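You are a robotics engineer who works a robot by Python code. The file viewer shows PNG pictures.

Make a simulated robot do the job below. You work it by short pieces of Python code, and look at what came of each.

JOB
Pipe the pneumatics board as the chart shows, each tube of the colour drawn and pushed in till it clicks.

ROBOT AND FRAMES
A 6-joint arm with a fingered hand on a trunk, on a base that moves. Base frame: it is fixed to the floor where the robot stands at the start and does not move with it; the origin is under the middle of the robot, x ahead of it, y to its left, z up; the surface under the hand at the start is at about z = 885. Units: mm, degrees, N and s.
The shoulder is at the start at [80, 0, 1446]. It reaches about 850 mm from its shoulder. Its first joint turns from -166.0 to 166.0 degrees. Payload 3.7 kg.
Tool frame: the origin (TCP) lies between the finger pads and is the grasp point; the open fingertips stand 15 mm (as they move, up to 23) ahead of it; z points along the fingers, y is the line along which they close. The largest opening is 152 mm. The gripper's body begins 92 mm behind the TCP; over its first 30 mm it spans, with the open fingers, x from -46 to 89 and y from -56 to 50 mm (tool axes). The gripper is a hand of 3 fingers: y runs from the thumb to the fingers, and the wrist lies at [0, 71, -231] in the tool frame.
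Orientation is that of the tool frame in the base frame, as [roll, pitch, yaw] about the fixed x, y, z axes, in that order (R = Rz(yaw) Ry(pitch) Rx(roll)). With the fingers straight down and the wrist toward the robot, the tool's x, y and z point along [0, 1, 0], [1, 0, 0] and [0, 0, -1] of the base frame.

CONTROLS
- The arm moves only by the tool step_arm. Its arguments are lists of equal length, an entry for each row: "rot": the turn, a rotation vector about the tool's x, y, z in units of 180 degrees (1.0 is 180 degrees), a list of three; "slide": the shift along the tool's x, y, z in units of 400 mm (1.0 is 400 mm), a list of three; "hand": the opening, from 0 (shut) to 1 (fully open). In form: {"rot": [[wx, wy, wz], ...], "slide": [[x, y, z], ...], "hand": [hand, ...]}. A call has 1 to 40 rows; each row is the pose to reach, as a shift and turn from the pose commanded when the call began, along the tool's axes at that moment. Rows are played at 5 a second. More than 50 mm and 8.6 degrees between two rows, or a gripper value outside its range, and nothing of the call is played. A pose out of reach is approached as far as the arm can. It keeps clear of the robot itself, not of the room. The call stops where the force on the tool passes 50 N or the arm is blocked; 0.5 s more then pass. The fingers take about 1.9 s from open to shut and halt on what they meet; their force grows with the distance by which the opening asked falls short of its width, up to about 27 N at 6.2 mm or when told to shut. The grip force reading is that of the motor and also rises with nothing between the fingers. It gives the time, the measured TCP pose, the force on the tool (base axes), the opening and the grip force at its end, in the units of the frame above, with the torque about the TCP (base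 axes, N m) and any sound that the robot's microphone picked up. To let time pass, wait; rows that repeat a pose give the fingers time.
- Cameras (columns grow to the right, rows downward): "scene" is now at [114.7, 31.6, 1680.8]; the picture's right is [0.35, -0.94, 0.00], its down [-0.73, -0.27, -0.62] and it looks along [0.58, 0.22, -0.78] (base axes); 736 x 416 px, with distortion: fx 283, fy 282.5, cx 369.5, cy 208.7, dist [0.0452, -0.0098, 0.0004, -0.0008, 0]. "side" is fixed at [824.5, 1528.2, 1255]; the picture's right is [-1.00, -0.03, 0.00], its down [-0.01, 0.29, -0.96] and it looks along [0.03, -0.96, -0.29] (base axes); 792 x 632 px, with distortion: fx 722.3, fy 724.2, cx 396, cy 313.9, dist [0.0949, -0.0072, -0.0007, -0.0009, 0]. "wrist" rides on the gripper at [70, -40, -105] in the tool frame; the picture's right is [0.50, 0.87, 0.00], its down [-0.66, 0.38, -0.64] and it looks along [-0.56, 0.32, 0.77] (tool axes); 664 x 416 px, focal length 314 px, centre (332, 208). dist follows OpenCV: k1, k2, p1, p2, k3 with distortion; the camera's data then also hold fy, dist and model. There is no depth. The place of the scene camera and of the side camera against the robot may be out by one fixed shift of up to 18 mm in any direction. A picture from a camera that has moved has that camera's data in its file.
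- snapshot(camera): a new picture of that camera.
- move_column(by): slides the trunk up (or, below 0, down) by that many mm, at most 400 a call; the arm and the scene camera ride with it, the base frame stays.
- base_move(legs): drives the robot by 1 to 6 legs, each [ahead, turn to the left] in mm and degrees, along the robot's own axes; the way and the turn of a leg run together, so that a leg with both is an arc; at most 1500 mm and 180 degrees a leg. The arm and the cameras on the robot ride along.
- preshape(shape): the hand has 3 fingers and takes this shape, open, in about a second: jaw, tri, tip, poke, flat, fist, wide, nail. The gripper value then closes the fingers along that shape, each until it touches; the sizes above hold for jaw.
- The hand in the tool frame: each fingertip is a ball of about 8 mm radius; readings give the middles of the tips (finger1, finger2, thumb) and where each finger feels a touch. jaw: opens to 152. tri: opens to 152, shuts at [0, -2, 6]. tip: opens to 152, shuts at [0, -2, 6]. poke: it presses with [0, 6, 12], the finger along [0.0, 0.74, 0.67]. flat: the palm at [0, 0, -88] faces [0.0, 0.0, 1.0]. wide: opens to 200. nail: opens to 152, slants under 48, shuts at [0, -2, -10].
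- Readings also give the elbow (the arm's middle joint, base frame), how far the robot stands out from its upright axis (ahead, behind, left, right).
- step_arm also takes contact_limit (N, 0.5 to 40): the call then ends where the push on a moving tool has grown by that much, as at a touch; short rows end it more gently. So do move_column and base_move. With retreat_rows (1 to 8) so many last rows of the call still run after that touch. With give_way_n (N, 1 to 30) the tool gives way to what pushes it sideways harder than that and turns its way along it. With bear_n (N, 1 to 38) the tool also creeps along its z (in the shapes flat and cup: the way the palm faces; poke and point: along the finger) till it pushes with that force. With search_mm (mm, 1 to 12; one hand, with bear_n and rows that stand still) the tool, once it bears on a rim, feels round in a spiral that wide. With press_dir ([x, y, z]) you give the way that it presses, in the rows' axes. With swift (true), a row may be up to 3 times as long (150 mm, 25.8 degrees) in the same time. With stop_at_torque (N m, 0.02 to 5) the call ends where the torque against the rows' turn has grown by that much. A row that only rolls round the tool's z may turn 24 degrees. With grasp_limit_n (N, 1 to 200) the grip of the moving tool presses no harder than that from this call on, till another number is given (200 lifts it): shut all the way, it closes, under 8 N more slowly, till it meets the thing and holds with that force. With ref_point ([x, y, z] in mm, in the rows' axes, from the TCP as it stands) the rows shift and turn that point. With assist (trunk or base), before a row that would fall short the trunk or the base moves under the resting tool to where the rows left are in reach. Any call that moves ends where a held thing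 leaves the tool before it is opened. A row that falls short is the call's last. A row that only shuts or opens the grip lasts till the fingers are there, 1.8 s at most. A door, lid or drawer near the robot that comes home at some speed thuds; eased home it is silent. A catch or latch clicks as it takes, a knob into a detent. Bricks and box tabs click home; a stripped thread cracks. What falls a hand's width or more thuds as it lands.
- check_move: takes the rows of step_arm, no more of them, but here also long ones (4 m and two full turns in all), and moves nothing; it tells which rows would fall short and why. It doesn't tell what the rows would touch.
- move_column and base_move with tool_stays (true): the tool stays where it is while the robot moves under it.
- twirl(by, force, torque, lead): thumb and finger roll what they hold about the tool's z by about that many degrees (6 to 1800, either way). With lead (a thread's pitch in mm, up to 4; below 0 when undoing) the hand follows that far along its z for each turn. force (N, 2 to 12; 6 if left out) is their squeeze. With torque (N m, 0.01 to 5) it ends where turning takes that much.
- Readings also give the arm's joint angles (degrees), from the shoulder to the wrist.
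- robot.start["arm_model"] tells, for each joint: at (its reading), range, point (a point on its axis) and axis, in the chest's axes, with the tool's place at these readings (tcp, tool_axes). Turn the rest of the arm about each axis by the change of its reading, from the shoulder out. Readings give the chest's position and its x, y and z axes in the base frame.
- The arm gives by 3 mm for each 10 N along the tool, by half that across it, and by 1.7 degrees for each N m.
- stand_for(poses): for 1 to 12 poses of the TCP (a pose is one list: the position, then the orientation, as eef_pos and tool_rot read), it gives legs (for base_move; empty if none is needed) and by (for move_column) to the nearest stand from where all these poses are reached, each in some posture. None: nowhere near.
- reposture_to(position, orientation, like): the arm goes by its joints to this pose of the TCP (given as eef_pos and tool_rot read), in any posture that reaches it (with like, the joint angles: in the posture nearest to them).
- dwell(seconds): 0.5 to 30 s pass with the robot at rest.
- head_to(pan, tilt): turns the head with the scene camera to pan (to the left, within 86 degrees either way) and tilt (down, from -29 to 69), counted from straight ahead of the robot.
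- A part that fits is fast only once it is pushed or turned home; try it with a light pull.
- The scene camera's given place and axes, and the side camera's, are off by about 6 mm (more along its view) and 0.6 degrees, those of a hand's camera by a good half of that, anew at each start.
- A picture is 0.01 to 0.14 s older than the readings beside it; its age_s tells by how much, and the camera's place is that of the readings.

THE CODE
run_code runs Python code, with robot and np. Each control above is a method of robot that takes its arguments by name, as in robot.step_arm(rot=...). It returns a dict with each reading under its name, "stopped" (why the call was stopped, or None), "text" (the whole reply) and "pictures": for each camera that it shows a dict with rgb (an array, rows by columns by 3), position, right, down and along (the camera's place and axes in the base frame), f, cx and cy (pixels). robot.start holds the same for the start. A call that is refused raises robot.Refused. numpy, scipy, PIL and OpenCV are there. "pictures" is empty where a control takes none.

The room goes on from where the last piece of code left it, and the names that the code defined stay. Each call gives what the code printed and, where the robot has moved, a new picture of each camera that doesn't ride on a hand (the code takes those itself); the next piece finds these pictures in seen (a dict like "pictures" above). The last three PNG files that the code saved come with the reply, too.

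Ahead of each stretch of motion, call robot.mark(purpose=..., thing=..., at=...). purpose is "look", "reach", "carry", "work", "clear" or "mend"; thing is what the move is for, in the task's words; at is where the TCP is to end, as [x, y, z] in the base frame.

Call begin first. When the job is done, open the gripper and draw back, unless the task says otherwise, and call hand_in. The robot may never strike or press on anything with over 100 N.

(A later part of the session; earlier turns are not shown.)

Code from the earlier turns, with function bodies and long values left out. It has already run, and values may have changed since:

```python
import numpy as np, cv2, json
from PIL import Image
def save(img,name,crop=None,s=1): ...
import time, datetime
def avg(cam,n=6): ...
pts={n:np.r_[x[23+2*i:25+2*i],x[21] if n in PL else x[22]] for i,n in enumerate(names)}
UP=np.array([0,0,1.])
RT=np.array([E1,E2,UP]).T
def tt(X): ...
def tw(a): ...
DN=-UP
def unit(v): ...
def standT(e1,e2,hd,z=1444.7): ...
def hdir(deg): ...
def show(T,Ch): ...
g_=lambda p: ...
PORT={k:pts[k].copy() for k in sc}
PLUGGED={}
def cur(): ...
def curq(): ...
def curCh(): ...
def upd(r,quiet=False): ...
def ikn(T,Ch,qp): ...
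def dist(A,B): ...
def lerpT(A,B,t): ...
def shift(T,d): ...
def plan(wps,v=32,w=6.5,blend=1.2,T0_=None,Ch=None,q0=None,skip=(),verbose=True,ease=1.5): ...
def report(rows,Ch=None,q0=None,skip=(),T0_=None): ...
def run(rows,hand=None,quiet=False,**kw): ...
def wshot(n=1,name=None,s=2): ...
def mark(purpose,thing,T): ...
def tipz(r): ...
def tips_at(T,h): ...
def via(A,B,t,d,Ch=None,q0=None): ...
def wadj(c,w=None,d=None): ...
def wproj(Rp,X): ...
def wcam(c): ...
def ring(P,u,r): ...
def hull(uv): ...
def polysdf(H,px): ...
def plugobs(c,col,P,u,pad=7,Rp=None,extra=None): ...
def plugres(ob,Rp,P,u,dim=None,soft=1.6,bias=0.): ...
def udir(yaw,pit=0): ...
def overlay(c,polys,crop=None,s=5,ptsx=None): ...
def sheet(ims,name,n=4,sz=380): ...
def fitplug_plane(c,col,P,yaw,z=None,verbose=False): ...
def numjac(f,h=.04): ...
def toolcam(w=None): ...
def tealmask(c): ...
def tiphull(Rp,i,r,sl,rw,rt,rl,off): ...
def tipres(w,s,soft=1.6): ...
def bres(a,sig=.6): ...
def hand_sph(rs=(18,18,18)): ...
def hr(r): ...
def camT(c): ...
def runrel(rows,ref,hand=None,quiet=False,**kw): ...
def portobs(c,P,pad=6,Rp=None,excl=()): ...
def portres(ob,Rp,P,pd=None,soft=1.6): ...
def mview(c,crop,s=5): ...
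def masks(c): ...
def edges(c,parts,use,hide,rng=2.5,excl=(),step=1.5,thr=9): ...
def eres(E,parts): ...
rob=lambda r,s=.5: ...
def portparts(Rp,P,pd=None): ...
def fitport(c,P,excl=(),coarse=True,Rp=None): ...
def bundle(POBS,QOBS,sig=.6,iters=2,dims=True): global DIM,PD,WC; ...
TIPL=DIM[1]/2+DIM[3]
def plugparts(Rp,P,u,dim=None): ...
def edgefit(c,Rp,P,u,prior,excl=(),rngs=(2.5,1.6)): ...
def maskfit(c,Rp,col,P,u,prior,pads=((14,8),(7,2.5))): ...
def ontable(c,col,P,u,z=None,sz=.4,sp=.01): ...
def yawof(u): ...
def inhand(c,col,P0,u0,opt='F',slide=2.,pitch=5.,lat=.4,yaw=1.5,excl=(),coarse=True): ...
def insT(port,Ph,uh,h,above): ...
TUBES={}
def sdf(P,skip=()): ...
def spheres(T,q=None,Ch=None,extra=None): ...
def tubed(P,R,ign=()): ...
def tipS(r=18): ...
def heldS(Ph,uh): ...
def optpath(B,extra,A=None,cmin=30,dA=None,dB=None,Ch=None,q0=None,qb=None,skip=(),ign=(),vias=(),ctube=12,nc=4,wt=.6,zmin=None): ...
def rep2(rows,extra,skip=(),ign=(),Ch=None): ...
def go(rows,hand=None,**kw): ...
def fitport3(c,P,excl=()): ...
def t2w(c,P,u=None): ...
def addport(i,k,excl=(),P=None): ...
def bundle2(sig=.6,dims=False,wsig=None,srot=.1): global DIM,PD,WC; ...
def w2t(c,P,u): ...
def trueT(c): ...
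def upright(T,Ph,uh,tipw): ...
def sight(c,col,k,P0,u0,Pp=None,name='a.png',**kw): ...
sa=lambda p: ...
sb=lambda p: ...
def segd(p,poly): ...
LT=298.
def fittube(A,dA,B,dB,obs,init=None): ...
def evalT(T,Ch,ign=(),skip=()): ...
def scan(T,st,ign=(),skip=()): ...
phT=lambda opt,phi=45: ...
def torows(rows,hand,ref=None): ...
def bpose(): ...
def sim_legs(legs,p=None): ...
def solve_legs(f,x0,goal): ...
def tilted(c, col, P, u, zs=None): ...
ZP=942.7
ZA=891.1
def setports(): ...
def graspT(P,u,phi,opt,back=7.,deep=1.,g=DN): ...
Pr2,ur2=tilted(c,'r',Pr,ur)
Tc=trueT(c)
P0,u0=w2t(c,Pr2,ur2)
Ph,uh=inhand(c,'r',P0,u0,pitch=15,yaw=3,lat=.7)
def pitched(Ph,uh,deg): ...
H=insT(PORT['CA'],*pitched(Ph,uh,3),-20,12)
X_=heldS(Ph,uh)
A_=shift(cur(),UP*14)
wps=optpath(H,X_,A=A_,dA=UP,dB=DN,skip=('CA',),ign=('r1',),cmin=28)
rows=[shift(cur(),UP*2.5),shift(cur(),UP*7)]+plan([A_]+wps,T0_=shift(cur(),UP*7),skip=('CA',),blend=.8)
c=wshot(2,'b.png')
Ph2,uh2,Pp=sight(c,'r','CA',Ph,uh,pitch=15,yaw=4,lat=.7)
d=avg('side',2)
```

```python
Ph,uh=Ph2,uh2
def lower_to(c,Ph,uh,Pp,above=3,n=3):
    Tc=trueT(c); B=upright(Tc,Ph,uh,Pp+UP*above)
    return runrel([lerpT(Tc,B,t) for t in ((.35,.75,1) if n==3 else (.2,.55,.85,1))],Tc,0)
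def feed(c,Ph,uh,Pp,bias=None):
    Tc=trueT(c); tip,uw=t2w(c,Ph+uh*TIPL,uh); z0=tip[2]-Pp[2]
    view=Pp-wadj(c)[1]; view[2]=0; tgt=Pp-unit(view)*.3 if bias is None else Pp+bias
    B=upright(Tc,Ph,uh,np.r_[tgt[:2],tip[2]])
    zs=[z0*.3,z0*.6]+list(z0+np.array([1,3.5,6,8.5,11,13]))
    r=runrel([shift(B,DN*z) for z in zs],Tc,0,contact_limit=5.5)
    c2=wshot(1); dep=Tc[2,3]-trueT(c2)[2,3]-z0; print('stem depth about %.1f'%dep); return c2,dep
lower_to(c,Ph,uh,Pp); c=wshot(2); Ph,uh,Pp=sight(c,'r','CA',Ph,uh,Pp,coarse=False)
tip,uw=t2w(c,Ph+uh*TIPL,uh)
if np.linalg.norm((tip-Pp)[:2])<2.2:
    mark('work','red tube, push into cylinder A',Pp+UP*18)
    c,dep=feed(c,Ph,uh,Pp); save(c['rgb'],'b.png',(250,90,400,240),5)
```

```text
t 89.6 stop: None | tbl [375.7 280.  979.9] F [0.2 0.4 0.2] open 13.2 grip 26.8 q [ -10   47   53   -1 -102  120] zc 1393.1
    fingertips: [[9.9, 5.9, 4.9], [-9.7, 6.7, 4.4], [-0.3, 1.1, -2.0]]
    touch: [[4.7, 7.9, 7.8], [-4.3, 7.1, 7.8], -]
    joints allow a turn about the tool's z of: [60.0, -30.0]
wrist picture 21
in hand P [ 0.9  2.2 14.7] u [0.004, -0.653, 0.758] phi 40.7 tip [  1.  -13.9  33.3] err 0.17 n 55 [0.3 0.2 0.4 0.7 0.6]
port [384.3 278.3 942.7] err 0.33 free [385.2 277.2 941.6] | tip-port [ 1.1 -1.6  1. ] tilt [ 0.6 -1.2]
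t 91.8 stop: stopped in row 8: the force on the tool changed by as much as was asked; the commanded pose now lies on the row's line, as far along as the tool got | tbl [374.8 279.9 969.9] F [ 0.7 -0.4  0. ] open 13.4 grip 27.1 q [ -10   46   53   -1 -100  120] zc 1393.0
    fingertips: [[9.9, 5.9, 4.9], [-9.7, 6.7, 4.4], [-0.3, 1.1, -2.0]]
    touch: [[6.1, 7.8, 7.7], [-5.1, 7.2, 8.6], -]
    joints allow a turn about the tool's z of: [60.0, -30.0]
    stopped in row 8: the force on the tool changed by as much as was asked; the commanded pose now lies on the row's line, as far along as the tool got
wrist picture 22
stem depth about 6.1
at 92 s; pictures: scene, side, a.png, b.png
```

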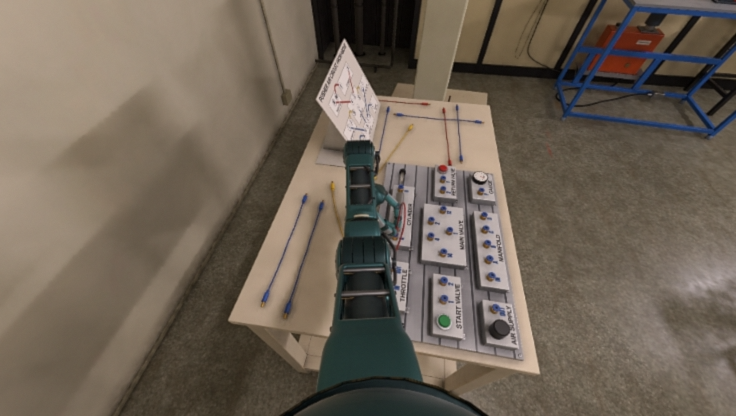

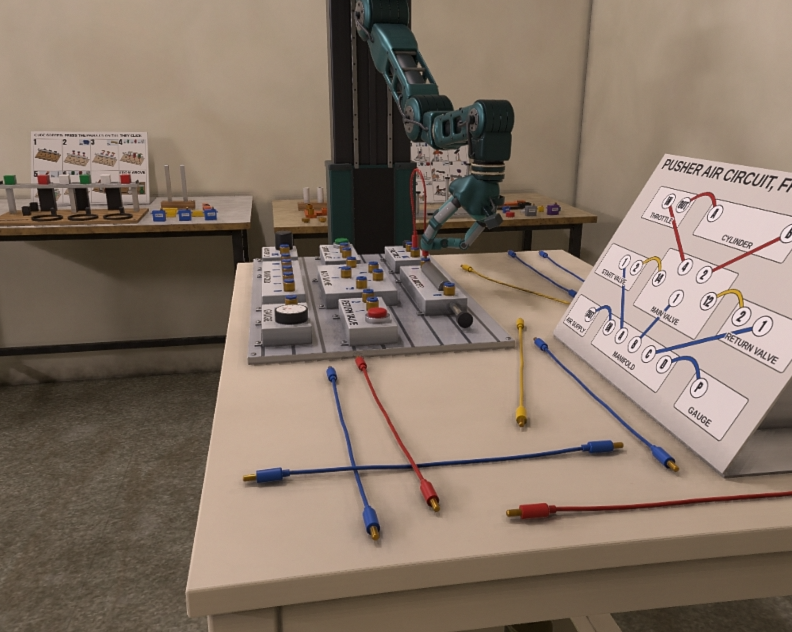

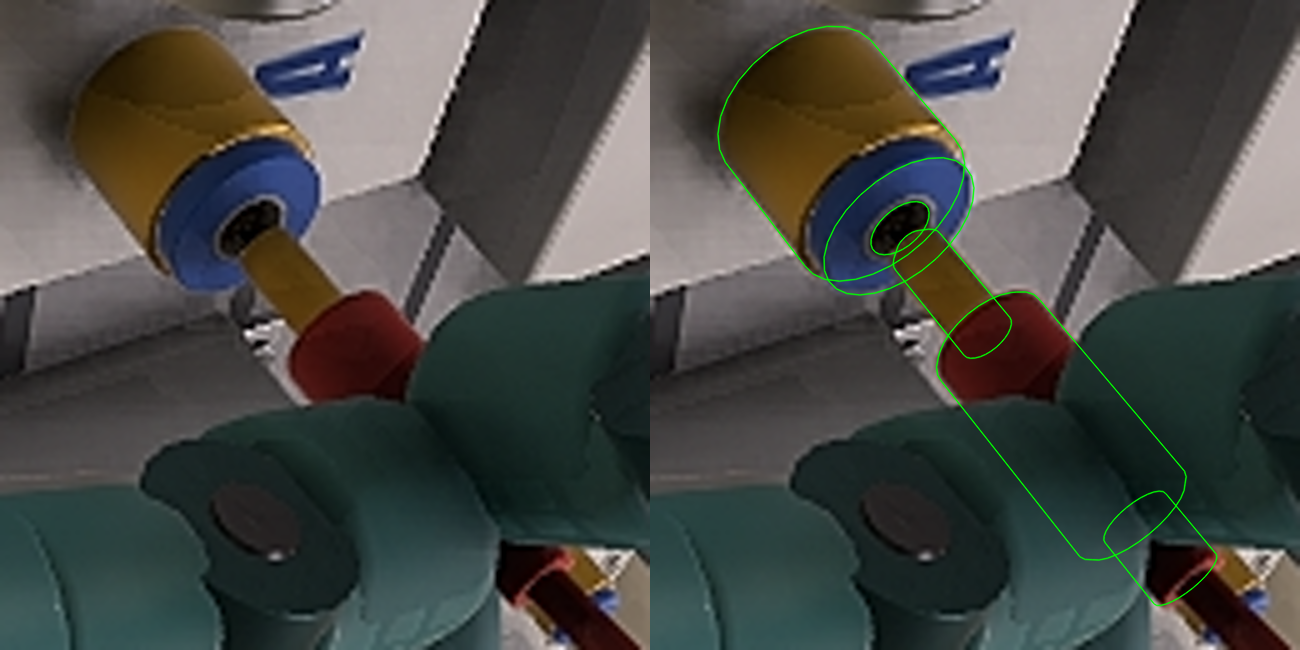

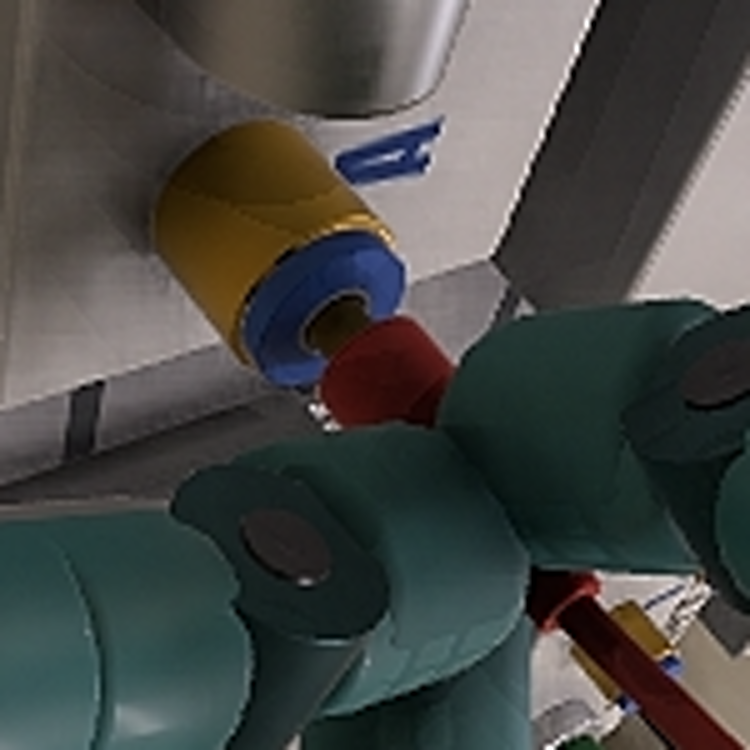

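```python
def push(c,zs=(7,14,19,20)):
    Tc=trueT(c); r=runrel([shift(Tc,DN*z) for z in zs],Tc,0)
    c2=wshot(1); print('moved',(trueT(c2)[:3,3]-Tc[:3,3])@RT); return c2,r
c,r=push(c); save(c['rgb'],'b.png',(250,90,400,240),5)
```

```text
t 92.9 stop: None | tbl [373.5 281.6 959.6] F [ 1.1 -1.2 21.1] open 13.7 grip 26.8 q [-11  47  49  -2 -97 120] zc 1393.7
    fingertips: [[9.9, 5.9, 4.9], [-9.7, 6.7, 4.4], [0.0, 2.3, -3.1]]
    touch: [[5.7, 8.2, 8.1], [-5.2, 7.2, 8.9], -]
    joints allow a turn about the tool's z of: [50.0, -20.0]
    heard: snap
wrist picture 23
moved [ -0.9   1.  -10.6]
at 93 s; pictures: scene, side, b.png
```

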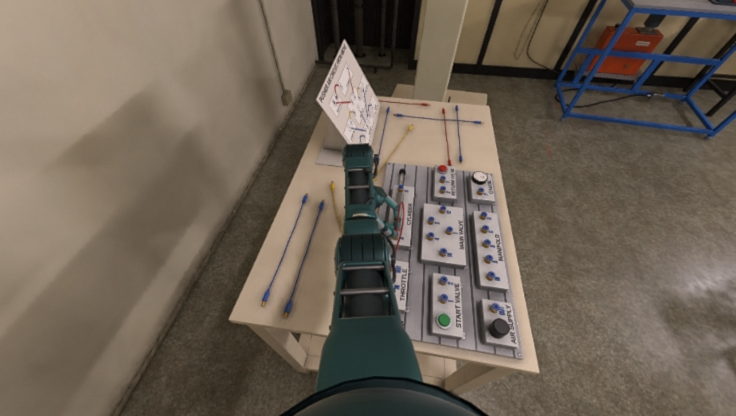

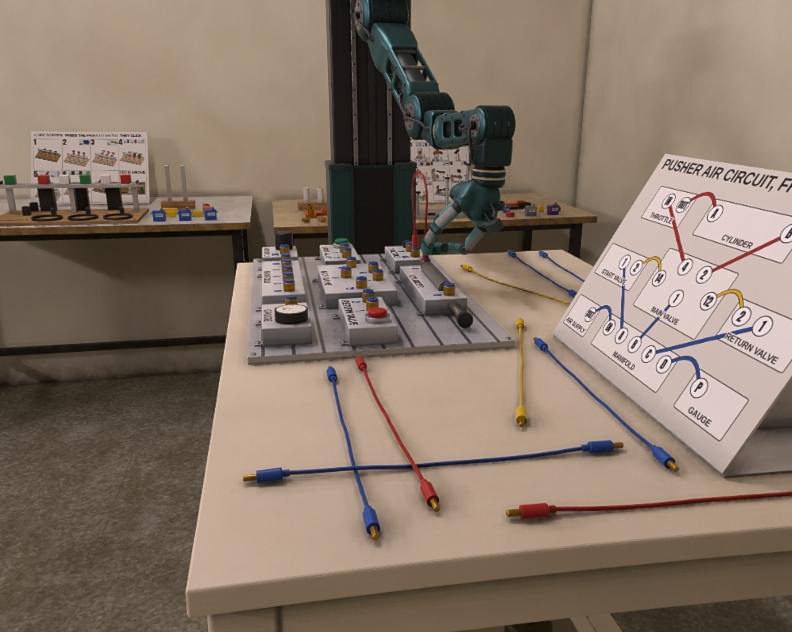

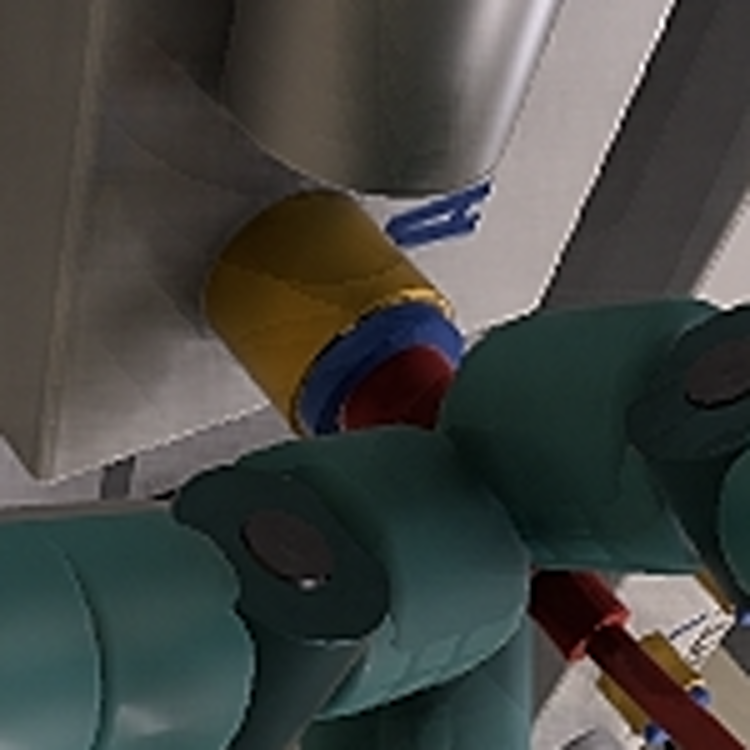

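```python
def pull(c,up):
    Tc=trueT(c); r=runrel([shift(Tc,UP*z) for z in (up*.45,up*.85,up)],Tc,0)
    c2=wshot(1); print('moved',(trueT(c2)[:3,3]-Tc[:3,3])@RT); return c2,r
c,r=pull(c,12.5); save(c['rgb'],'b.png',(250,90,400,240),5)
PLUGGED['CA']='r'
```

```text
t 93.7 stop: None | tbl [373.3 281.6 960.1] F [-0.4  0.2 -2.6] open 13.2 grip 26.9 q [-10  46  51  -1 -98 120] zc 1391.8
    fingertips: [[9.9, 5.9, 4.9], [-9.7, 6.7, 4.4], [0.0, 2.3, -3.1]]
    touch: [[4.8, 7.8, 9.4], [-5.2, 7.1, 9.2], -]
    joints allow a turn about the tool's z of: [60.0, -20.0]
wrist picture 24
moved [-0.5 -0.1  0.8]
at 94 s; pictures: scene, side, b.png
```

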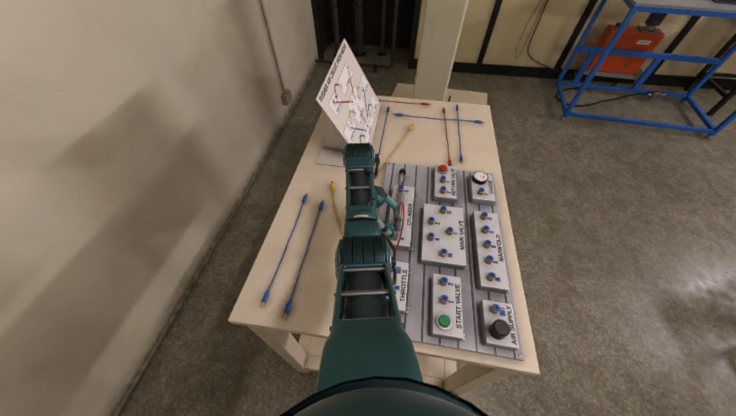

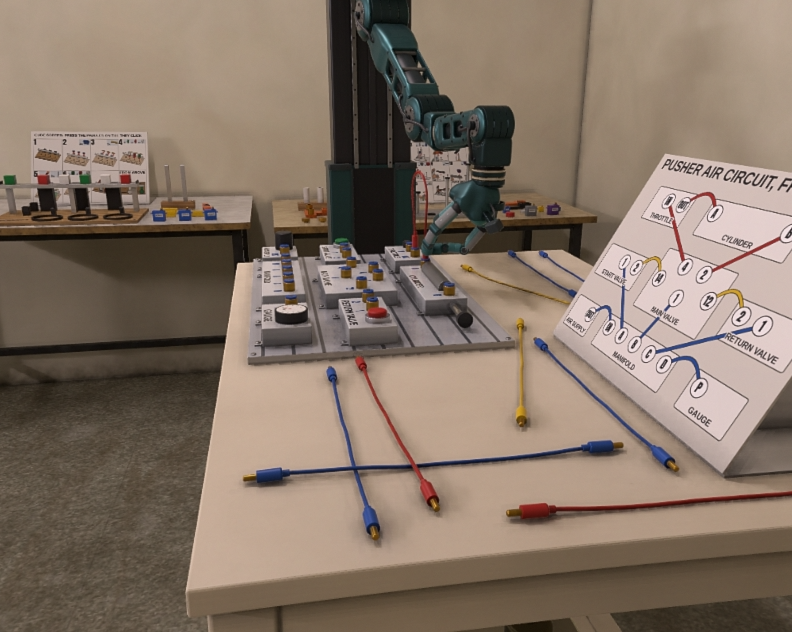

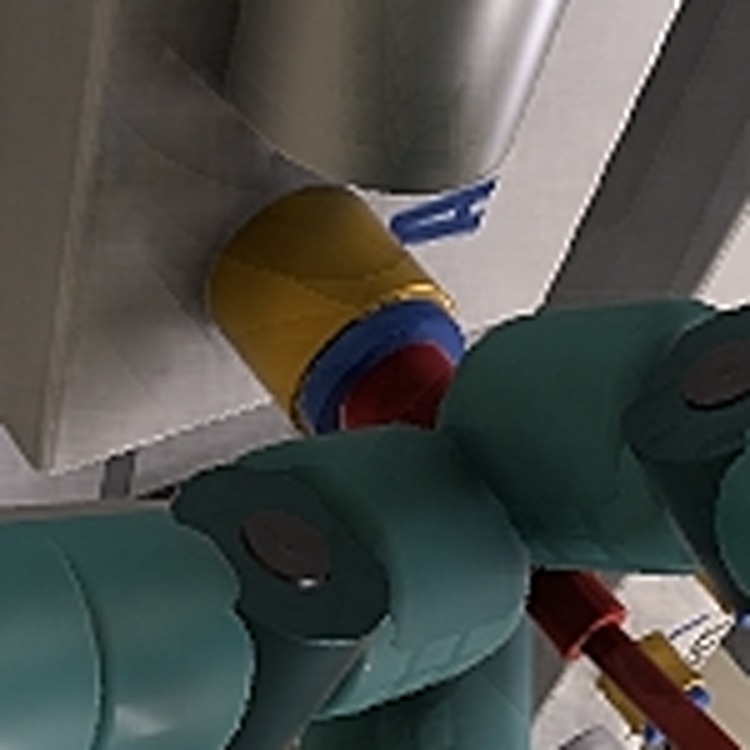

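```python
BOX=[(0,740,0,1075,860,885.2),(30,710,30,1045,800,870),(324,707,8,612,883,895.2),(618,689,463,580,883,924.7),(619,689,166,412,883,924.7),(618,688,29,132,883,924.7),(498,570,452,602,883,924.7),(467,587,216,418,883,924.7),(497,569,31,182,883,924.7),(362,432,252,484,883,924.7),(362,432,72,202,883,924.7),(373,397,296,438,883,939),(374,397,483,562,900,925)]
CYL=[(637,60,17,963),(520,60,17,942),(523,576,17,942),(643,550,23,941),(385,89,9,940)]
BLO=np.array([b[0::2] for b in BOX],float); BHI=np.array([b[1::2] for b in BOX],float)
def sdf(P,skip=()):
    A=tt(P); q=np.maximum(BLO[None]-A[:,None],A[:,None]-BHI[None]); d=(np.linalg.norm(np.maximum(q,0),axis=2)+np.minimum(q.max(2),0)).min(1)
    cy=list(CYL); ks=[k for k in PORT if k not in skip]; PA=tt([PORT[k] for k in ks])
    for k,a in zip(ks,PA):
        cy.append((a[0],a[1],9.3,ZP))
        if k in PLUGGED: cy.append((a[0],a[1],6,ZP+32))
    cy=np.array(cy); q=np.stack([np.hypot(A[:,None,0]-cy[:,0],A[:,None,1]-cy[:,1])-cy[:,2],np.maximum(A[:,None,2]-cy[:,3],890-A[:,None,2])],-1); d=np.minimum(d,(np.linalg.norm(np.maximum(q,0),axis=2)+np.minimum(q.max(2),0)).min(1))
    n=unit([265,0,150]); q=np.c_[(A-[256,0,883])@n,575-A[:,1],A[:,1]-998,A[:,2]-1150,60-A[:,0],880-A[:,2]]
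    return np.minimum(d,np.linalg.norm(np.maximum(q,0),axis=1)+np.minimum(q.max(1),0))
NS=28; SL=LT/NS
class Rod:
    # nodes 0..NS run from the held/seated plug's relief to the free plug's relief; three more nodes make the free plug
    def __init__(s,X,EI=4e5,mp=150.,mu=.7):
        s.X=np.array(X,float); s.n=len(s.X); s.l=np.r_[[SL]*NS,7.3,23.4,12.9]; s.EI=EI; s.mu=mu
        s.w=np.r_[SL/2,[SL]*(NS-1),SL/2,mp*.45,mp*.45,mp*.1]; s.r=np.r_[[2.]*(NS+1),5.9,5.9,2.6]
        D=np.zeros((s.n-2,s.n))
        for i in range(1,s.n-1):
            k=np.sqrt(EI*(40 if i>NS else 1)/((s.l[i-1]+(s.l[i] if i<NS else 0 if i==NS else s.l[i]))/2)); D[i-1,i-1:i+2]=k*np.array([1/s.l[i-1],-1/s.l[i-1]-1/s.l[i],1/s.l[i]])
        s.K=np.kron(D.T@D,np.eye(3)); s.N=np.zeros(s.n); s.nn=np.tile(UP,(s.n,1))
    def step(s,A,dA,B=None,dB=None,skip=(),obst=None,it=14,visc=.004,hand=None):
        X0=s.X.copy(); X=X0.copy(); n=s.n; ks=3e3; kc=400.; I3=np.eye(3); kb=s.EI/(SL/2)/SL**2
        def dist_(X):
            d=sdf(X,skip)
            if obst is not None: d=np.minimum(d,np.sqrt(((X[:,None]-obst[None])**2).sum(2)).min(1)-2.5)
            if hand is not None: d=np.minimum(d,(np.sqrt(((X[:,None]-hand[0][None])**2).sum(2))-hand[1]).min(1)+np.r_[20,10,np.zeros(n-2)][np.arange(len(X))%n])
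            return d
        X[0]=A
        for k in range(it):
            g=s.K@X.ravel(); H=s.K.copy(); g[2::3]+=s.w; g+=visc*np.repeat(s.w,3)*(X-X0).ravel(); H[np.diag_indices(3*n)]+=visc*np.repeat(s.w,3)+.02
            e=np.diff(X,axis=0); L=np.linalg.norm(e,axis=1); t=e/L[:,None]
            for i in range(n-1):
                f=ks*(L[i]-s.l[i]); M=ks*np.outer(t[i],t[i]); M+=max(f,0)/L[i]*(I3-np.outer(t[i],t[i])); a=slice(3*i,3*i+3); b=slice(3*i+3,3*i+6)
                g[a]-=f*t[i]; g[b]+=f*t[i]; H[a,a]+=M; H[b,b]+=M; H[a,b]-=M; H[b,a]-=M
            def pin(i,p,k_): a=slice(3*i,3*i+3); g[a]+=k_*(X[i]-p); H[a,a]+=k_*I3
            pin(0,A,1e6); pin(1,A+dA*SL,kb)
            if B is not None: pin(NS,B,1e6); pin(NS+2,B-dB*30.7,1e5)
            else:
                pass
            dd=dist_(np.r_[X,X+[.2,0,0],X+[0,.2,0],X+[0,0,.2]]).reshape(4,n); nn=(dd[1:]-dd[0]).T; nn/=np.linalg.norm(nn,axis=1,keepdims=True)+1e-9; pen=s.r-dd[0]
            for i in range(2,n if B is None else NS-1):
                a=slice(3*i,3*i+3)
                if pen[i]>0: g[a]-=kc*pen[i]*nn[i]; H[a,a]+=kc*np.outer(nn[i],nn[i])
                if s.N[i]>0 and pen[i]>-.5:
                    Pt=I3-np.outer(s.nn[i],s.nn[i]); v=Pt@(X[i]-X0[i]); c_=s.mu*s.N[i]/max(np.linalg.norm(v),.15 if k>2 else 1.5); g[a]+=c_*v; H[a,a]+=c_*Pt
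            dX=-np.linalg.solve(H,g).reshape(n,3); m=np.abs(dX[1:]).max(); X=X+dX*min(1,3.5/max(m,1e-9))
            s.N=.5*s.N+.5*np.minimum(np.maximum(pen,0)*kc,400); s.nn=nn
            if m<.03 and k>3: break
        s.X=X
    def plug(s): X=s.X; return (X[NS+1]+X[NS+2])/2,unit(X[NS+3]-X[NS+1])
    def txt(s): P,u=s.plug(); return '%s yaw %.0f pitch %.0f top %.0f'%(tt(P).round(),yawof(u),-np.degrees(np.arcsin(u[2])),s.X[:,2].max())
def rod_from(Q,**kw):
    L=np.r_[0,np.cumsum(np.linalg.norm(np.diff(Q,axis=0),axis=1))]; X=np.array([np.interp(np.linspace(0,L[-1],NS+1),L,Q[:,j]) for j in range(3)]).T; u=unit(X[-1]-X[-2])
    return Rod(np.r_[X,[X[-1]+u*7.3,X[-1]+u*30.7,X[-1]+u*43.6]],**kw)
Qobs=TUBES['r1'].copy(); t0=time.time()
for EI in (3e5,6e5,12e5):
    for mp in (60,150,400):
        R_=rod_from(Qobs,EI=EI,mp=mp); R_.N[-1]=300
        for i in range(12): R_.step(Qobs[0],UP,skip=('TO','CA'))
        print(EI,mp,R_.txt(),'dev %.1f'%np.sqrt(np.mean(segd(R_.X[:NS],Qobs)**2)))
print(time.time()-t0)
```

```text
300000.0 60 [253. 396. 892.] yaw 138 pitch -5 top 999 dev 25.1
300000.0 150 [254. 395. 891.] yaw 137 pitch -1 top 999 dev 25.4
300000.0 400 [254. 395. 890.] yaw 138 pitch -1 top 999 dev 25.5
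600000.0 60 [253. 395. 891.] yaw 136 pitch 1 top 1007 dev 12.3
600000.0 150 [254. 395. 891.] yaw 136 pitch 1 top 1007 dev 12.1
600000.0 400 [254. 395. 891.] yaw 137 pitch 1 top 1007 dev 11.9
1200000.0 60 [247. 393. 901.] yaw 123 pitch 32 top 1019 dev 32.3
1200000.0 150 [248. 393. 899.] yaw 123 pitch 29 top 1019 dev 30.9
1200000.0 400 [250. 392. 895.] yaw 126 pitch 18 top 1017 dev 22.8
1.5839803218841553
at 94 s; pictures: none, as the robot has not moved
```

```python
for EI in (7e5,8e5,9e5,10e5):
    for mp in (100,200,400):
        R_=rod_from(Qobs,EI=EI,mp=mp); R_.N[-1]=300
        for i in range(14): R_.step(Qobs[0],UP,skip=('TO','CA'))
        print(EI,mp,R_.txt(),'dev %.1f'%np.sqrt(np.mean(segd(R_.X[:NS],Qobs)**2)))
```

```text
700000.0 100 [253. 395. 893.] yaw 136 pitch 10 top 1011 dev 7.4
700000.0 200 [253. 395. 891.] yaw 135 pitch 5 top 1010 dev 9.4
700000.0 400 [254. 394. 891.] yaw 135 pitch 2 top 1008 dev 11.1
800000.0 100 [253. 395. 894.] yaw 134 pitch 15 top 1014 dev 11.4
800000.0 200 [253. 395. 893.] yaw 134 pitch 13 top 1013 dev 10.6
800000.0 400 [253. 394. 891.] yaw 133 pitch 6 top 1011 dev 11.3
900000.0 100 [250. 393. 896.] yaw 128 pitch 20 top 1017 dev 20.9
900000.0 200 [252. 394. 894.] yaw 132 pitch 15 top 1015 dev 14.4
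900000.0 400 [253. 394. 892.] yaw 132 pitch 11 top 1014 dev 13.1
1000000.0 100 [248. 393. 898.] yaw 123 pitch 25 top 1019 dev 29.4
1000000.0 200 [250. 392. 895.] yaw 126 pitch 18 top 1017 dev 23.3
1000000.0 400 [252. 394. 893.] yaw 131 pitch 14 top 1015 dev 15.1
at 94 s; pictures: none, as the robot has not moved
```

```python
EI0,MP0=7.5e5,150.
def settle_dir(k,ang,n=45):
    A=PORT[k]+UP*31; th=np.interp(np.linspace(0,LT,60),[0,110,LT],[90,0,-12]); d=np.array([np.cos(np.radians(t))*hdir(ang)+np.sin(np.radians(t))*UP for t in th]); Q=A+np.r_[[np.zeros(3)],np.cumsum(d[:-1]*LT/59,0)]
    R_=rod_from(Q,EI=EI0,mp=MP0)
    for i in range(n): R_.step(A,UP,skip=(k,))
    return R_
RS={}
for k,a in [('SUP',0),('SUP',-30),('IN',0),('A',0),('B',0),('P',0),('S1',-60),('S1',-120),('S2',-60),('S2',-120),('S2',-165),('S1',180),('M14',10),('M1',0),('R1',130),('R2',135),('CB',150),('TI',-170)]:
    RS[k,a]=R_=settle_dir(k,a); print(k,a,R_.txt(),'contacts',[tt(p).round().astype(int).tolist() for p in R_.X[R_.N>5]])
```

```text
SUP 0 [752. 109. 751.] yaw -0 pitch 87 top 996 contacts [[740, 109, 887], [742, 109, 877]]
SUP -30 [754.  45. 762.] yaw -28 pitch 86 top 998 contacts [[740, 52, 887], [742, 51, 877]]
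IN 0 [751. 192. 751.] yaw 0 pitch 88 top 997 contacts [[740, 192, 887], [742, 192, 876]]
A 0 [751. 241. 751.] yaw 0 pitch 88 top 997 contacts [[740, 241, 887], [742, 241, 876]]
B 0 [751. 289. 751.] yaw 0 pitch 88 top 997 contacts [[740, 289, 887], [742, 289, 876]]
P 0 [753. 488. 746.] yaw 0 pitch 87 top 995 contacts [[742, 488, 882]]
S1 -60 [592. -16. 773.] yaw -62 pitch 84 top 1000 contacts [[583, 1, 887], [585, -2, 877]]
S1 -120 [449. -16. 773.] yaw -118 pitch 84 top 1000 contacts [[458, 1, 887], [456, -2, 877]]
S2 -60 [621. -17. 829.] yaw -61 pitch 71 top 1009 contacts [[610, 2, 887], [612, -2, 877]]
S2 -120 [420. -17. 829.] yaw -119 pitch 71 top 1009 contacts [[430, 2, 887], [428, -2, 877]]
S2 -165 [271.  93. 893.] yaw -165 pitch 13 top 1012 contacts [[260, 90, 891], [248, 87, 888]]
S1 180 [262. 113. 893.] yaw -180 pitch 13 top 1012 contacts [[251, 113, 891], [238, 113, 888]]
M14 10 [755. 285. 863.] yaw 10 pitch 54 top 1012 contacts [[738, 281, 887]]
M1 0 [760. 318. 841.] yaw -0 pitch 65 top 1010 contacts [[737, 318, 887], [742, 318, 877]]
R1 130 [357. 721. 893.] yaw 130 pitch 13 top 1012 contacts [[350, 730, 891], [342, 740, 888]]
R2 135 [340. 659. 893.] yaw 135 pitch 13 top 1012 contacts [[332, 667, 891], [323, 676, 888]]
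CB 150 [161. 571. 889.] yaw 166 pitch 7 top 1011 contacts [[172, 569, 890], [149, 574, 887], [137, 577, 886]]
TI -170 [131.  84. 893.] yaw -170 pitch 13 top 1012 contacts [[120, 82, 891], [107, 80, 888]]
at 94 s; pictures: none, as the robot has not moved
```

```python
def archQ(a,b,n=25):
    A=PORT[a]+UP*31; B=PORT[b]+UP*31; t=np.linspace(0,1,60)[:,None]
    lo,hi=20,300
    for i in range(20):
        h=(lo+hi)/2; Q=(1-t)**3*A+3*(1-t)**2*t*(A+UP*h)+3*(1-t)*t*t*(B+UP*h)+t**3*B
        if np.linalg.norm(np.diff(Q,axis=0),axis=1).sum()>LT: hi=h
        else: lo=h
    return Q[::2]
TUBES['r1']=archQ('TO','CA'); print(TUBES['r1'][:,2].max())
pl=lambda n,m:(np.r_[pts[n][:2],ZA],unit(np.r_[(pts[n]-pts[m])[:2],0]))
for e2 in (560,640,720,800):
    st=(1032,e2,180); print(st)
    for n,m,sk in [('rA_r','rA_l',0),('rA_l','rA_r',0),('bA_r','bA_l',0),('bA_l','bA_r',0),('bB_n','bB_f',0),('yL_l','yL_r',0),('yL_l','yL_r',20),('bC_l','bC_r',28)]:
        P_,u_=pl(n,m); print('  ',n,sk,[scan(graspT(P_,udir(yawof(u_)+sk),38,o_),st) for o_ in 'FT'])
    print('   CB',[(h,scan(insT(PORT['CB'],*phT('F',43),h,-15),st,(),('CB',))) for h in (120,140,160)])
    print('   free',[(a,scan(graspT(tw([385,458,893.5])+hdir(a)*252,udir(a,13),38,'F'),st)) for a in (60,75,90)])
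    print('   M2',[(h,scan(insT(PORT['M2'],*phT('F',43),h,-15),st,(),('M2',))) for h in (135,160,180)])
```

```text
1103.9166879331199
(1032, 560, 180)
   rA_r 0 [None, None]
   rA_l 0 ['1225-1375 c14 t457', '1225-1475 c13 t530']
   bA_r 0 [None, None]
   bA_l 0 ['1225-1400 c14 t500', '1200-1475 c13 t554']
   bB_n 0 ['1200-1275 c14 t541', None]
   yL_l 0 [None, '1200-1275 c13 t347']
   yL_l 20 ['1200-1225 c14 t286', '1225-1400 c13 t365']
   bC_l 28 [None, None]
   CB [(120, '1325-1425 c21 t25'), (140, '1375-1475 c25 t48'), (160, '1400-1475 c24 t94')]
   free [(60, None), (75, None), (90, '1200-1225 c29 t182')]
   M2 [(135, '1400-1475 c13 t76'), (160, '1425-1475 c8 t96'), (180, '1425-1475 c21 t106')]
(1032, 640, 180)
   rA_r 0 [None, None]
   rA_l 0 ['1250-1425 c14 t457', '1225-1475 c13 t547']
   bA_r 0 [None, None]
   bA_l 0 ['1250-1450 c14 t507', '1200-1475 c13 t586']
   bB_n 0 ['1225-1350 c14 t575', '1200-1275 c13 t562']
   yL_l 0 [None, '1200-1300 c13 t347']
   yL_l 20 ['1200-1225 c14 t286', '1200-1400 c13 t365']
   bC_l 28 ['1200-1200 c14 t427', '1200-1275 c13 t492']
   CB [(120, '1275-1325 c21 t25'), (140, '1325-1425 c25 t48'), (160, '1375-1475 c24 t94')]
   free [(60, None), (75, None), (90, None)]
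   M2 [(135, '1350-1450 c13 t76'), (160, '1400-1475 c8 t96'), (180, '1400-1475 c21 t106')]
(1032, 720, 180)
   rA_r 0 [None, None]
   rA_l 0 ['1250-1425 c14 t457', '1225-1475 c13 t547']
   bA_r 0 [None, None]
   bA_l 0 ['1225-1450 c14 t507', '1200-1475 c13 t596']
   bB_n 0 ['1225-1400 c14 t601', '1200-1375 c13 t562']
   yL_l 0 [None, '1200-1275 c13 t347']
   yL_l 20 ['1200-1200 c14 t286', '1200-1400 c13 t365']
   bC_l 28 ['1200-1225 c14 t429', '1200-1325 c13 t521']
   CB [(120, None), (140, '1250-1325 c25 t48'), (160, '1325-1425 c24 t94')]
   free [(60, None), (75, None), (90, None)]
   M2 [(135, '1200-1250 c13 t76'), (160, '1325-1425 c8 t96'), (180, '1350-1475 c21 t106')]
(1032, 800, 180)
   rA_r 0 ['1250-1425 c14 t407', '1450-1450 c13 t407']
   rA_l 0 ['1250-1425 c14 t457', '1225-1475 c13 t547']
   bA_r 0 ['1250-1450 c14 t455', None]
   bA_l 0 ['1225-1475 c14 t507', '1200-1475 c13 t596']
   bB_n 0 ['1250-1425 c14 t601', '1200-1425 c13 t562']
   yL_l 0 [None, '1200-1200 c13 t347']
   yL_l 20 [None, '1200-1375 c13 t365']
   bC_l 28 ['1200-1225 c14 t429', '1200-1350 c13 t521']
   CB [(120, None), (140, None), (160, '1200-1275 c24 t94')]
   free [(60, None), (75, None), (90, None)]
   M2 [(135, None), (160, None), (180, '1275-1350 c21 t106')]
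at 94 s; pictures: none, as the robot has not moved
```

```python
Gn=graspT(*pl('rA_r','rA_l'),38,'F')
ChF=standT(1032,780,180,curCh()[2,3]); TR=curCh()@np.linalg.inv(ChF)@shift(Gn,UP*270+hdir(180)*40)
print(tt(TR[:3,3]),show(TR,curCh()),show(Gn,standT(1032,780,180,1393)))
def retreat_rows(B,skip,ign=(),d=24,up=8,qb=None,**kw):
    T=cur(); back=-T[:3,2]; A_=shift(T,back*d+UP*up); T1=shift(T,back*3+UP*2)
    wps=optpath(B,tipS(22),A=A_,dA=back+UP*.5,qb=qb,ign=ign,**dict(dict(cmin=40,ctube=25,wt=1.5),**kw))
    rows=[shift(T,DN*.5),T1]+plan([A_]+wps,T0_=T1,blend=.8,skip=skip); rep2(rows,tipS(20),skip,ign); return rows
rows=retreat_rows(TR,('CA',))
print([round(tubed(*spheres(T,ikn(T,curCh(),curq()),curCh(),tipS(20)))[-4:].min()) for T in rows])
```

```text
[ 265.   221.9 1172.5] [([14, 36, 90, 102, -103, 127], 12)] [([15, 26, 46, 86, -108, 72], 7)]
rows 18 min margin 7@7 min clear 30@0 max dq 7 max step [22.2  6.5] end q [  14   36   90  102 -103  127]
 path [[373, 282, 960], [369, 283, 969], [351, 289, 997], [340, 294, 1014], [326, 295, 1032], [312, 292, 1052], [297, 283, 1076], [284, 267, 1105], [274, 247, 1137], [266, 224, 1170]]
 clear [6, 9, 13, 31, 46, 58, 65, 74, 83, 94, 105, 119, 133, 148, 158, 167, 178, 191, 201, 202]
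 tubes [15, 11, 10, 15, 20, 26, 31, 37, 40, 41, 42, 44, 46, 50, 55, 62, 71, 83, 89, 90]
[70, 73, 76, 87, 87, 85, 84, 83, 82, 82, 83, 85, 87, 90, 94, 97, 100, 104, 106, 106]
at 94 s; pictures: none, as the robot has not moved
```

```python
mark('clear','red tube, second plug',TR)
r=go(rows,hr(20))
c=wshot(1,'a.png'); d=avg('side',2); save(d['rgb'],'b.png',(360,130,520,320),6); s=avg('scene',2); save(s['rgb'],'c.png',(340,190,460,310),8)
```

```text
t 98.8 stop: None | tbl [ 267.2  218.7 1175.8] F [ 0.3  0.6 -0.6] open 24.3 grip 0.0 q [  14   35   91  102 -103  128] zc 1392.2
    fingertips: [[17.5, 10.1, 5.2], [-17.4, 9.8, 6.2], [-0.5, -20.7, 6.6]]
    joints allow a turn about the tool's z of: [40.0, -20.0]
wrist picture 25
at 99 s; pictures: scene, side, a.png, b.png, c.png
```

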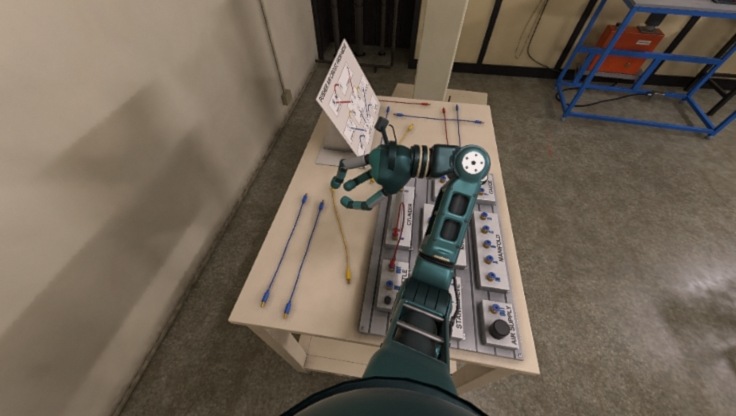

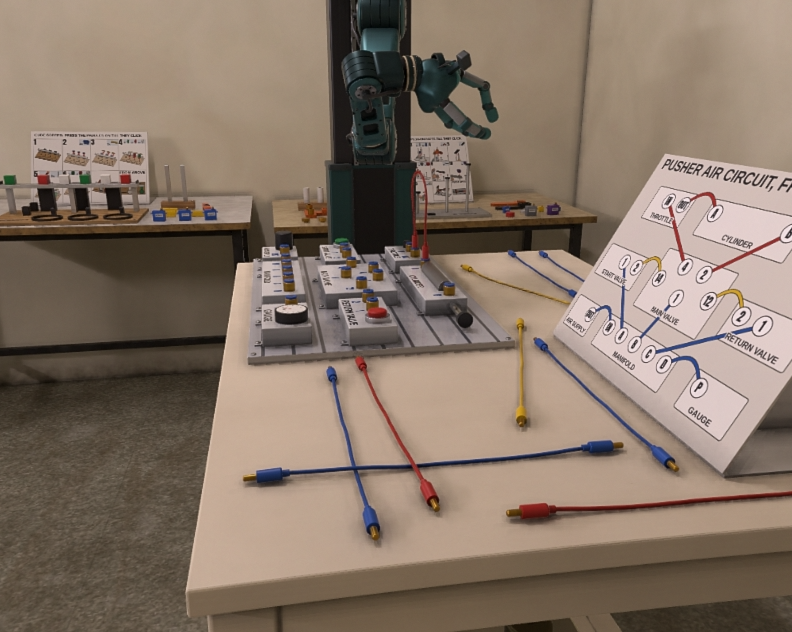

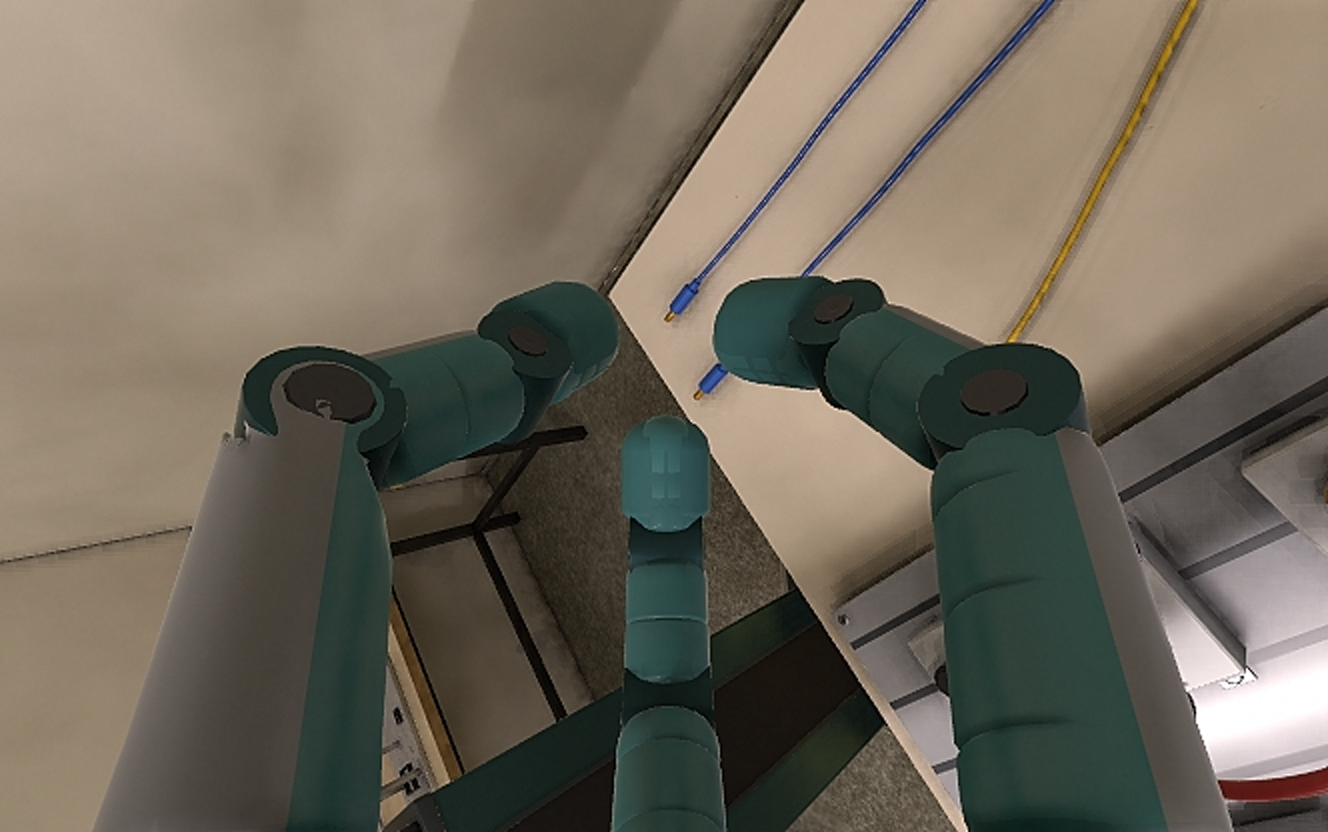

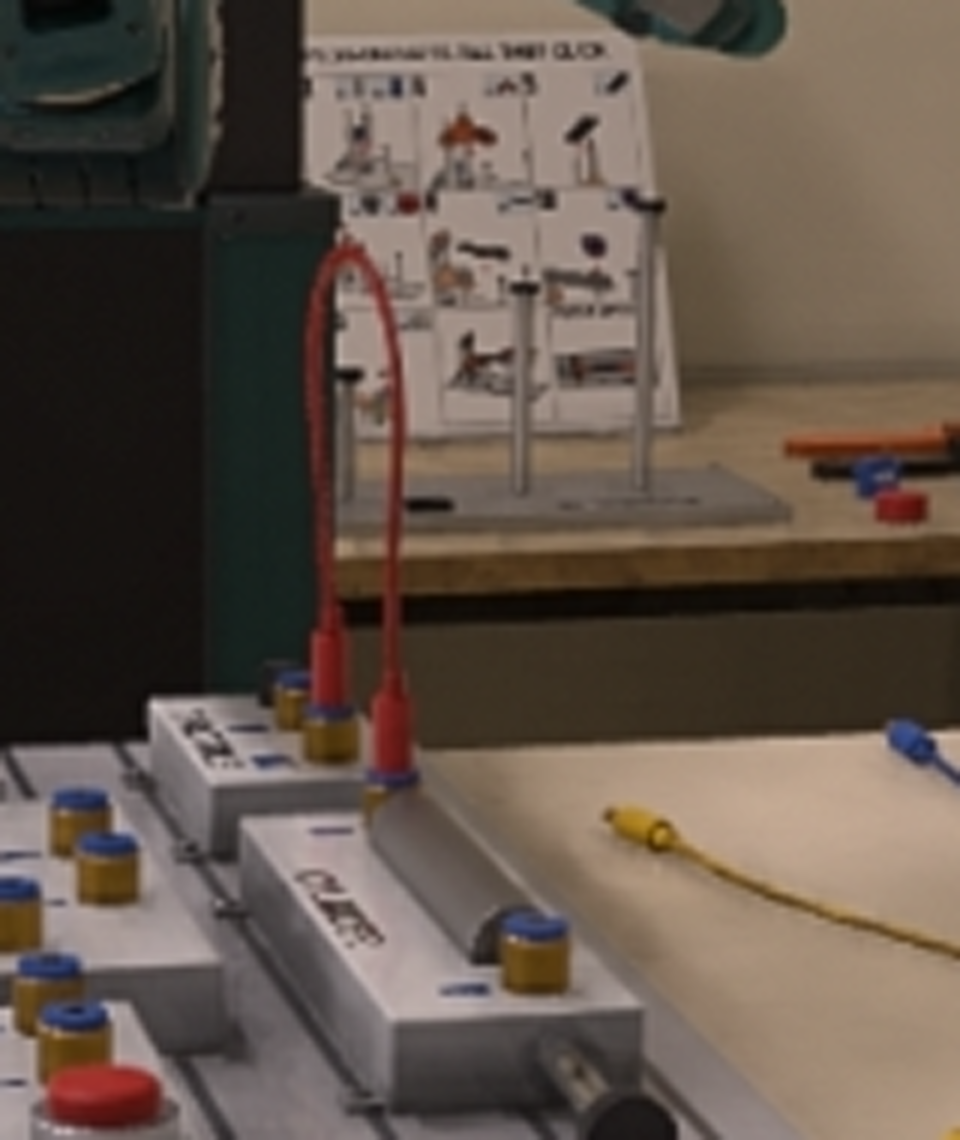

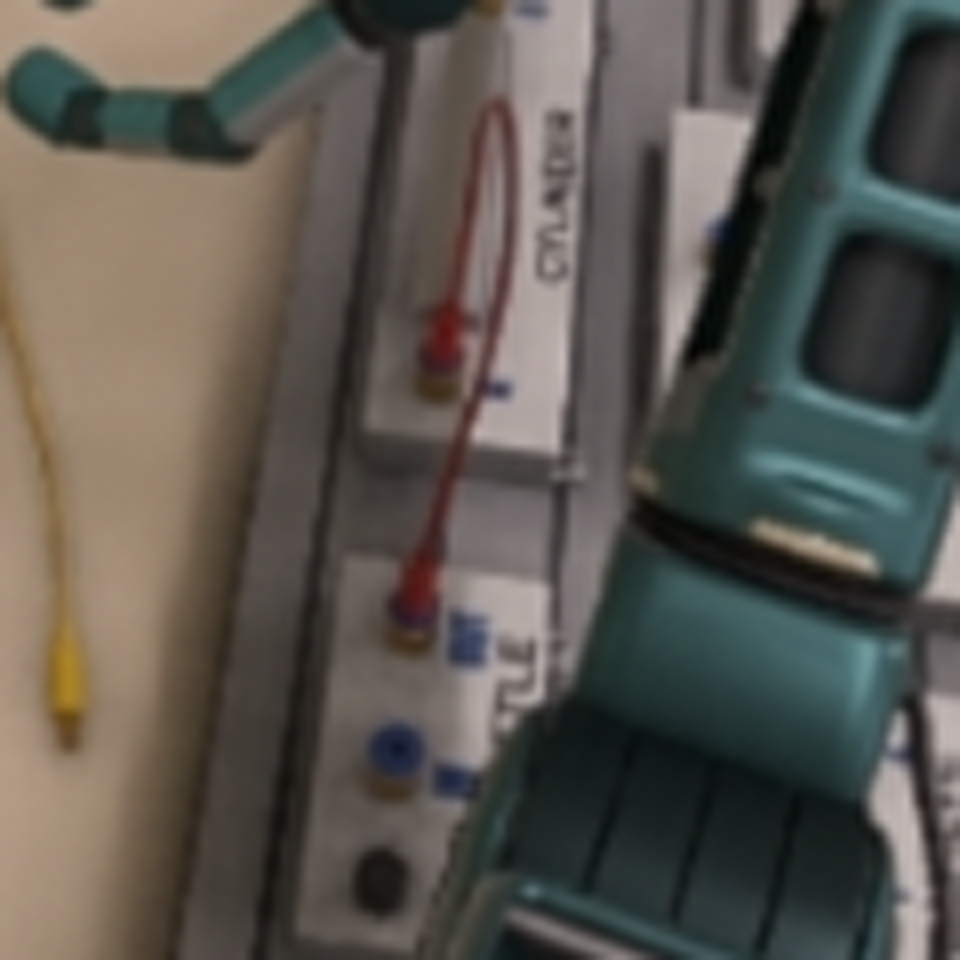

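```python
def hangT(P,u,gdeg,opt='F',phi=38): return graspT(P,u,phi,opt,g=hdir(gdeg)+DN*.01)
I=lambda k,h,o='F':insT(PORT[k],*phT(o,43),h,-15)
for e2 in (740,770,800):
    st=(1030,e2,180); print(st)
    print('  rA_r',[scan(graspT(pl('rA_r','rA_l')[0],udir(-87+sk),38,'F'),st) for sk in (0,-10)],'bA_r',scan(graspT(*pl('bA_r','bA_l'),38,'F'),st))
    print('  CB',[(h,scan(I('CB',h),st,(),('CB',))) for h in (150,165)])
    print('  freeT',[(a,scan(graspT(tw([385,458,893.5])+hdir(a)*252,udir(a,13),38,'T'),st)) for a in (65,75,85)])
    print('  M2 T',[(h,scan(I('M2',h,'T'),st,(),('M2',))) for h in (-120,-140,-160,180)])
    print('  M1 F',[(h,scan(I('M1',h),st,(),('M1',))) for h in (-60,-90)],'T',[(h,scan(I('M1',h,'T'),st,(),('M1',))) for h in (-60,-90)])
    print('  hang',[scan(hangT(tw(p),udir(0,pt),180),st) for p,pt in (([760,318,841],65),([755,440,863],54),([755,490,863],54),([753,488,746],87))])
    print('  2nd',[(k,scan(I(k,h),st,(),(k,))) for k,h in (('B',180),('M12',180),('M12',-160),('C',180),('D',-160))])
    print('  1st',[(k,o_,scan(I(k,h,o_),st,(),(k,))) for k,h,o_ in (('R2',-60,'T'),('R1',-70,'F'),('R1',-70,'T'),('P',-75,'T'),('P',-75,'F'))])
```

```text
(1030, 740, 180)
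  rA_r [None, '1250-1425 c14 t407'] bA_r None
  CB [(150, '1275-1350 c22 t70'), (165, '1325-1425 c28 t106')]
  freeT [(65, '1425-1450 c3 t257'), (75, '1200-1250 c27 t267'), (85, '1200-1350 c29 t276')]
  M2 T [(-120, '1225-1475 c9 t111'), (-140, '1200-1475 c11 t121'), (-160, '1200-1475 c21 t116'), (180, '1200-1375 c21 t106')]
  M1 F [(-60, '1275-1375 c9 t98'), (-90, '1350-1475 c6 t115')] T [(-60, '1275-1425 c9 t91'), (-90, '1225-1475 c6 t115')]
  hang ['1375-1475 c11 t321', None, None, '1300-1475 c41 t439']
  2nd [('B', '1375-1475 c35 t253'), ('M12', '1400-1475 c22 t159'), ('M12', '1425-1475 c23 t169'), ('C', '1425-1475 c35 t255'), ('D', '1450-1475 c32 t277')]
  1st [('R2', 'T', '1250-1450 c25 t204'), ('R1', 'F', '1400-1475 c13 t257'), ('R1', 'T', '1275-1475 c13 t257'), ('P', 'T', '1375-1475 c5 t293'), ('P', 'F', '1475-1475 c5 t293')]
(1030, 770, 180)
  rA_r ['1250-1250 c14 t407', '1250-1450 c14 t407'] bA_r None
  CB [(150, '1225-1300 c22 t70'), (165, '1275-1375 c28 t106')]
  freeT [(65, '1400-1425 c3 t257'), (75, '1200-1200 c27 t267'), (85, '1200-1300 c29 t276')]
  M2 T [(-120, '1200-1475 c9 t111'), (-140, '1200-1475 c11 t121'), (-160, '1200-1450 c21 t116'), (180, '1200-1325 c21 t106')]
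  M1 F [(-60, '1250-1300 c9 t98'), (-90, '1350-1450 c6 t115')] T [(-60, '1250-1400 c9 t91'), (-90, '1225-1475 c6 t115')]
  hang ['1350-1425 c11 t321', '1475-1475 c27 t312', None, '1300-1475 c41 t439']
  2nd [('B', '1350-1475 c35 t253'), ('M12', '1375-1475 c22 t159'), ('M12', '1400-1475 c23 t169'), ('C', '1400-1475 c35 t255'), ('D', '1450-1475 c32 t277')]
  1st [('R2', 'T', '1250-1450 c25 t204'), ('R1', 'F', '1400-1475 c13 t257'), ('R1', 'T', '1300-1475 c13 t257'), ('P', 'T', '1375-1475 c5 t293'), ('P', 'F', '1450-1475 c5 t293')]
(1030, 800, 180)
  rA_r ['1250-1425 c14 t407', '1250-1450 c14 t407'] bA_r 1250-1450 c14 t455
  CB [(150, None), (165, '1250-1325 c28 t106')]
  freeT [(65, '1375-1400 c3 t257'), (75, None), (85, '1200-1250 c29 t276')]
  M2 T [(-120, '1200-1475 c9 t111'), (-140, '1200-1475 c11 t121'), (-160, '1200-1400 c21 t116'), (180, '1200-1250 c21 t106')]
  M1 F [(-60, None), (-90, '1300-1425 c6 t115')] T [(-60, '1250-1375 c9 t91'), (-90, '1200-1475 c6 t115')]
  hang ['1325-1375 c11 t321', '1450-1475 c27 t312', None, '1300-1475 c41 t439']
  2nd [('B', '1325-1425 c35 t253'), ('M12', '1350-1475 c22 t159'), ('M12', '1375-1475 c23 t169'), ('C', '1375-1475 c35 t255'), ('D', '1425-1475 c32 t277')]
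  1st [('R2', 'T', '1250-1450 c25 t204'), ('R1', 'F', '1375-1475 c13 t257'), ('R1', 'T', '1300-1475 c13 t257'), ('P', 'T', '1400-1475 c5 t293'), ('P', 'F', '1450-1475 c5 t293')]
at 99 s; pictures: none, as the robot has not moved
```

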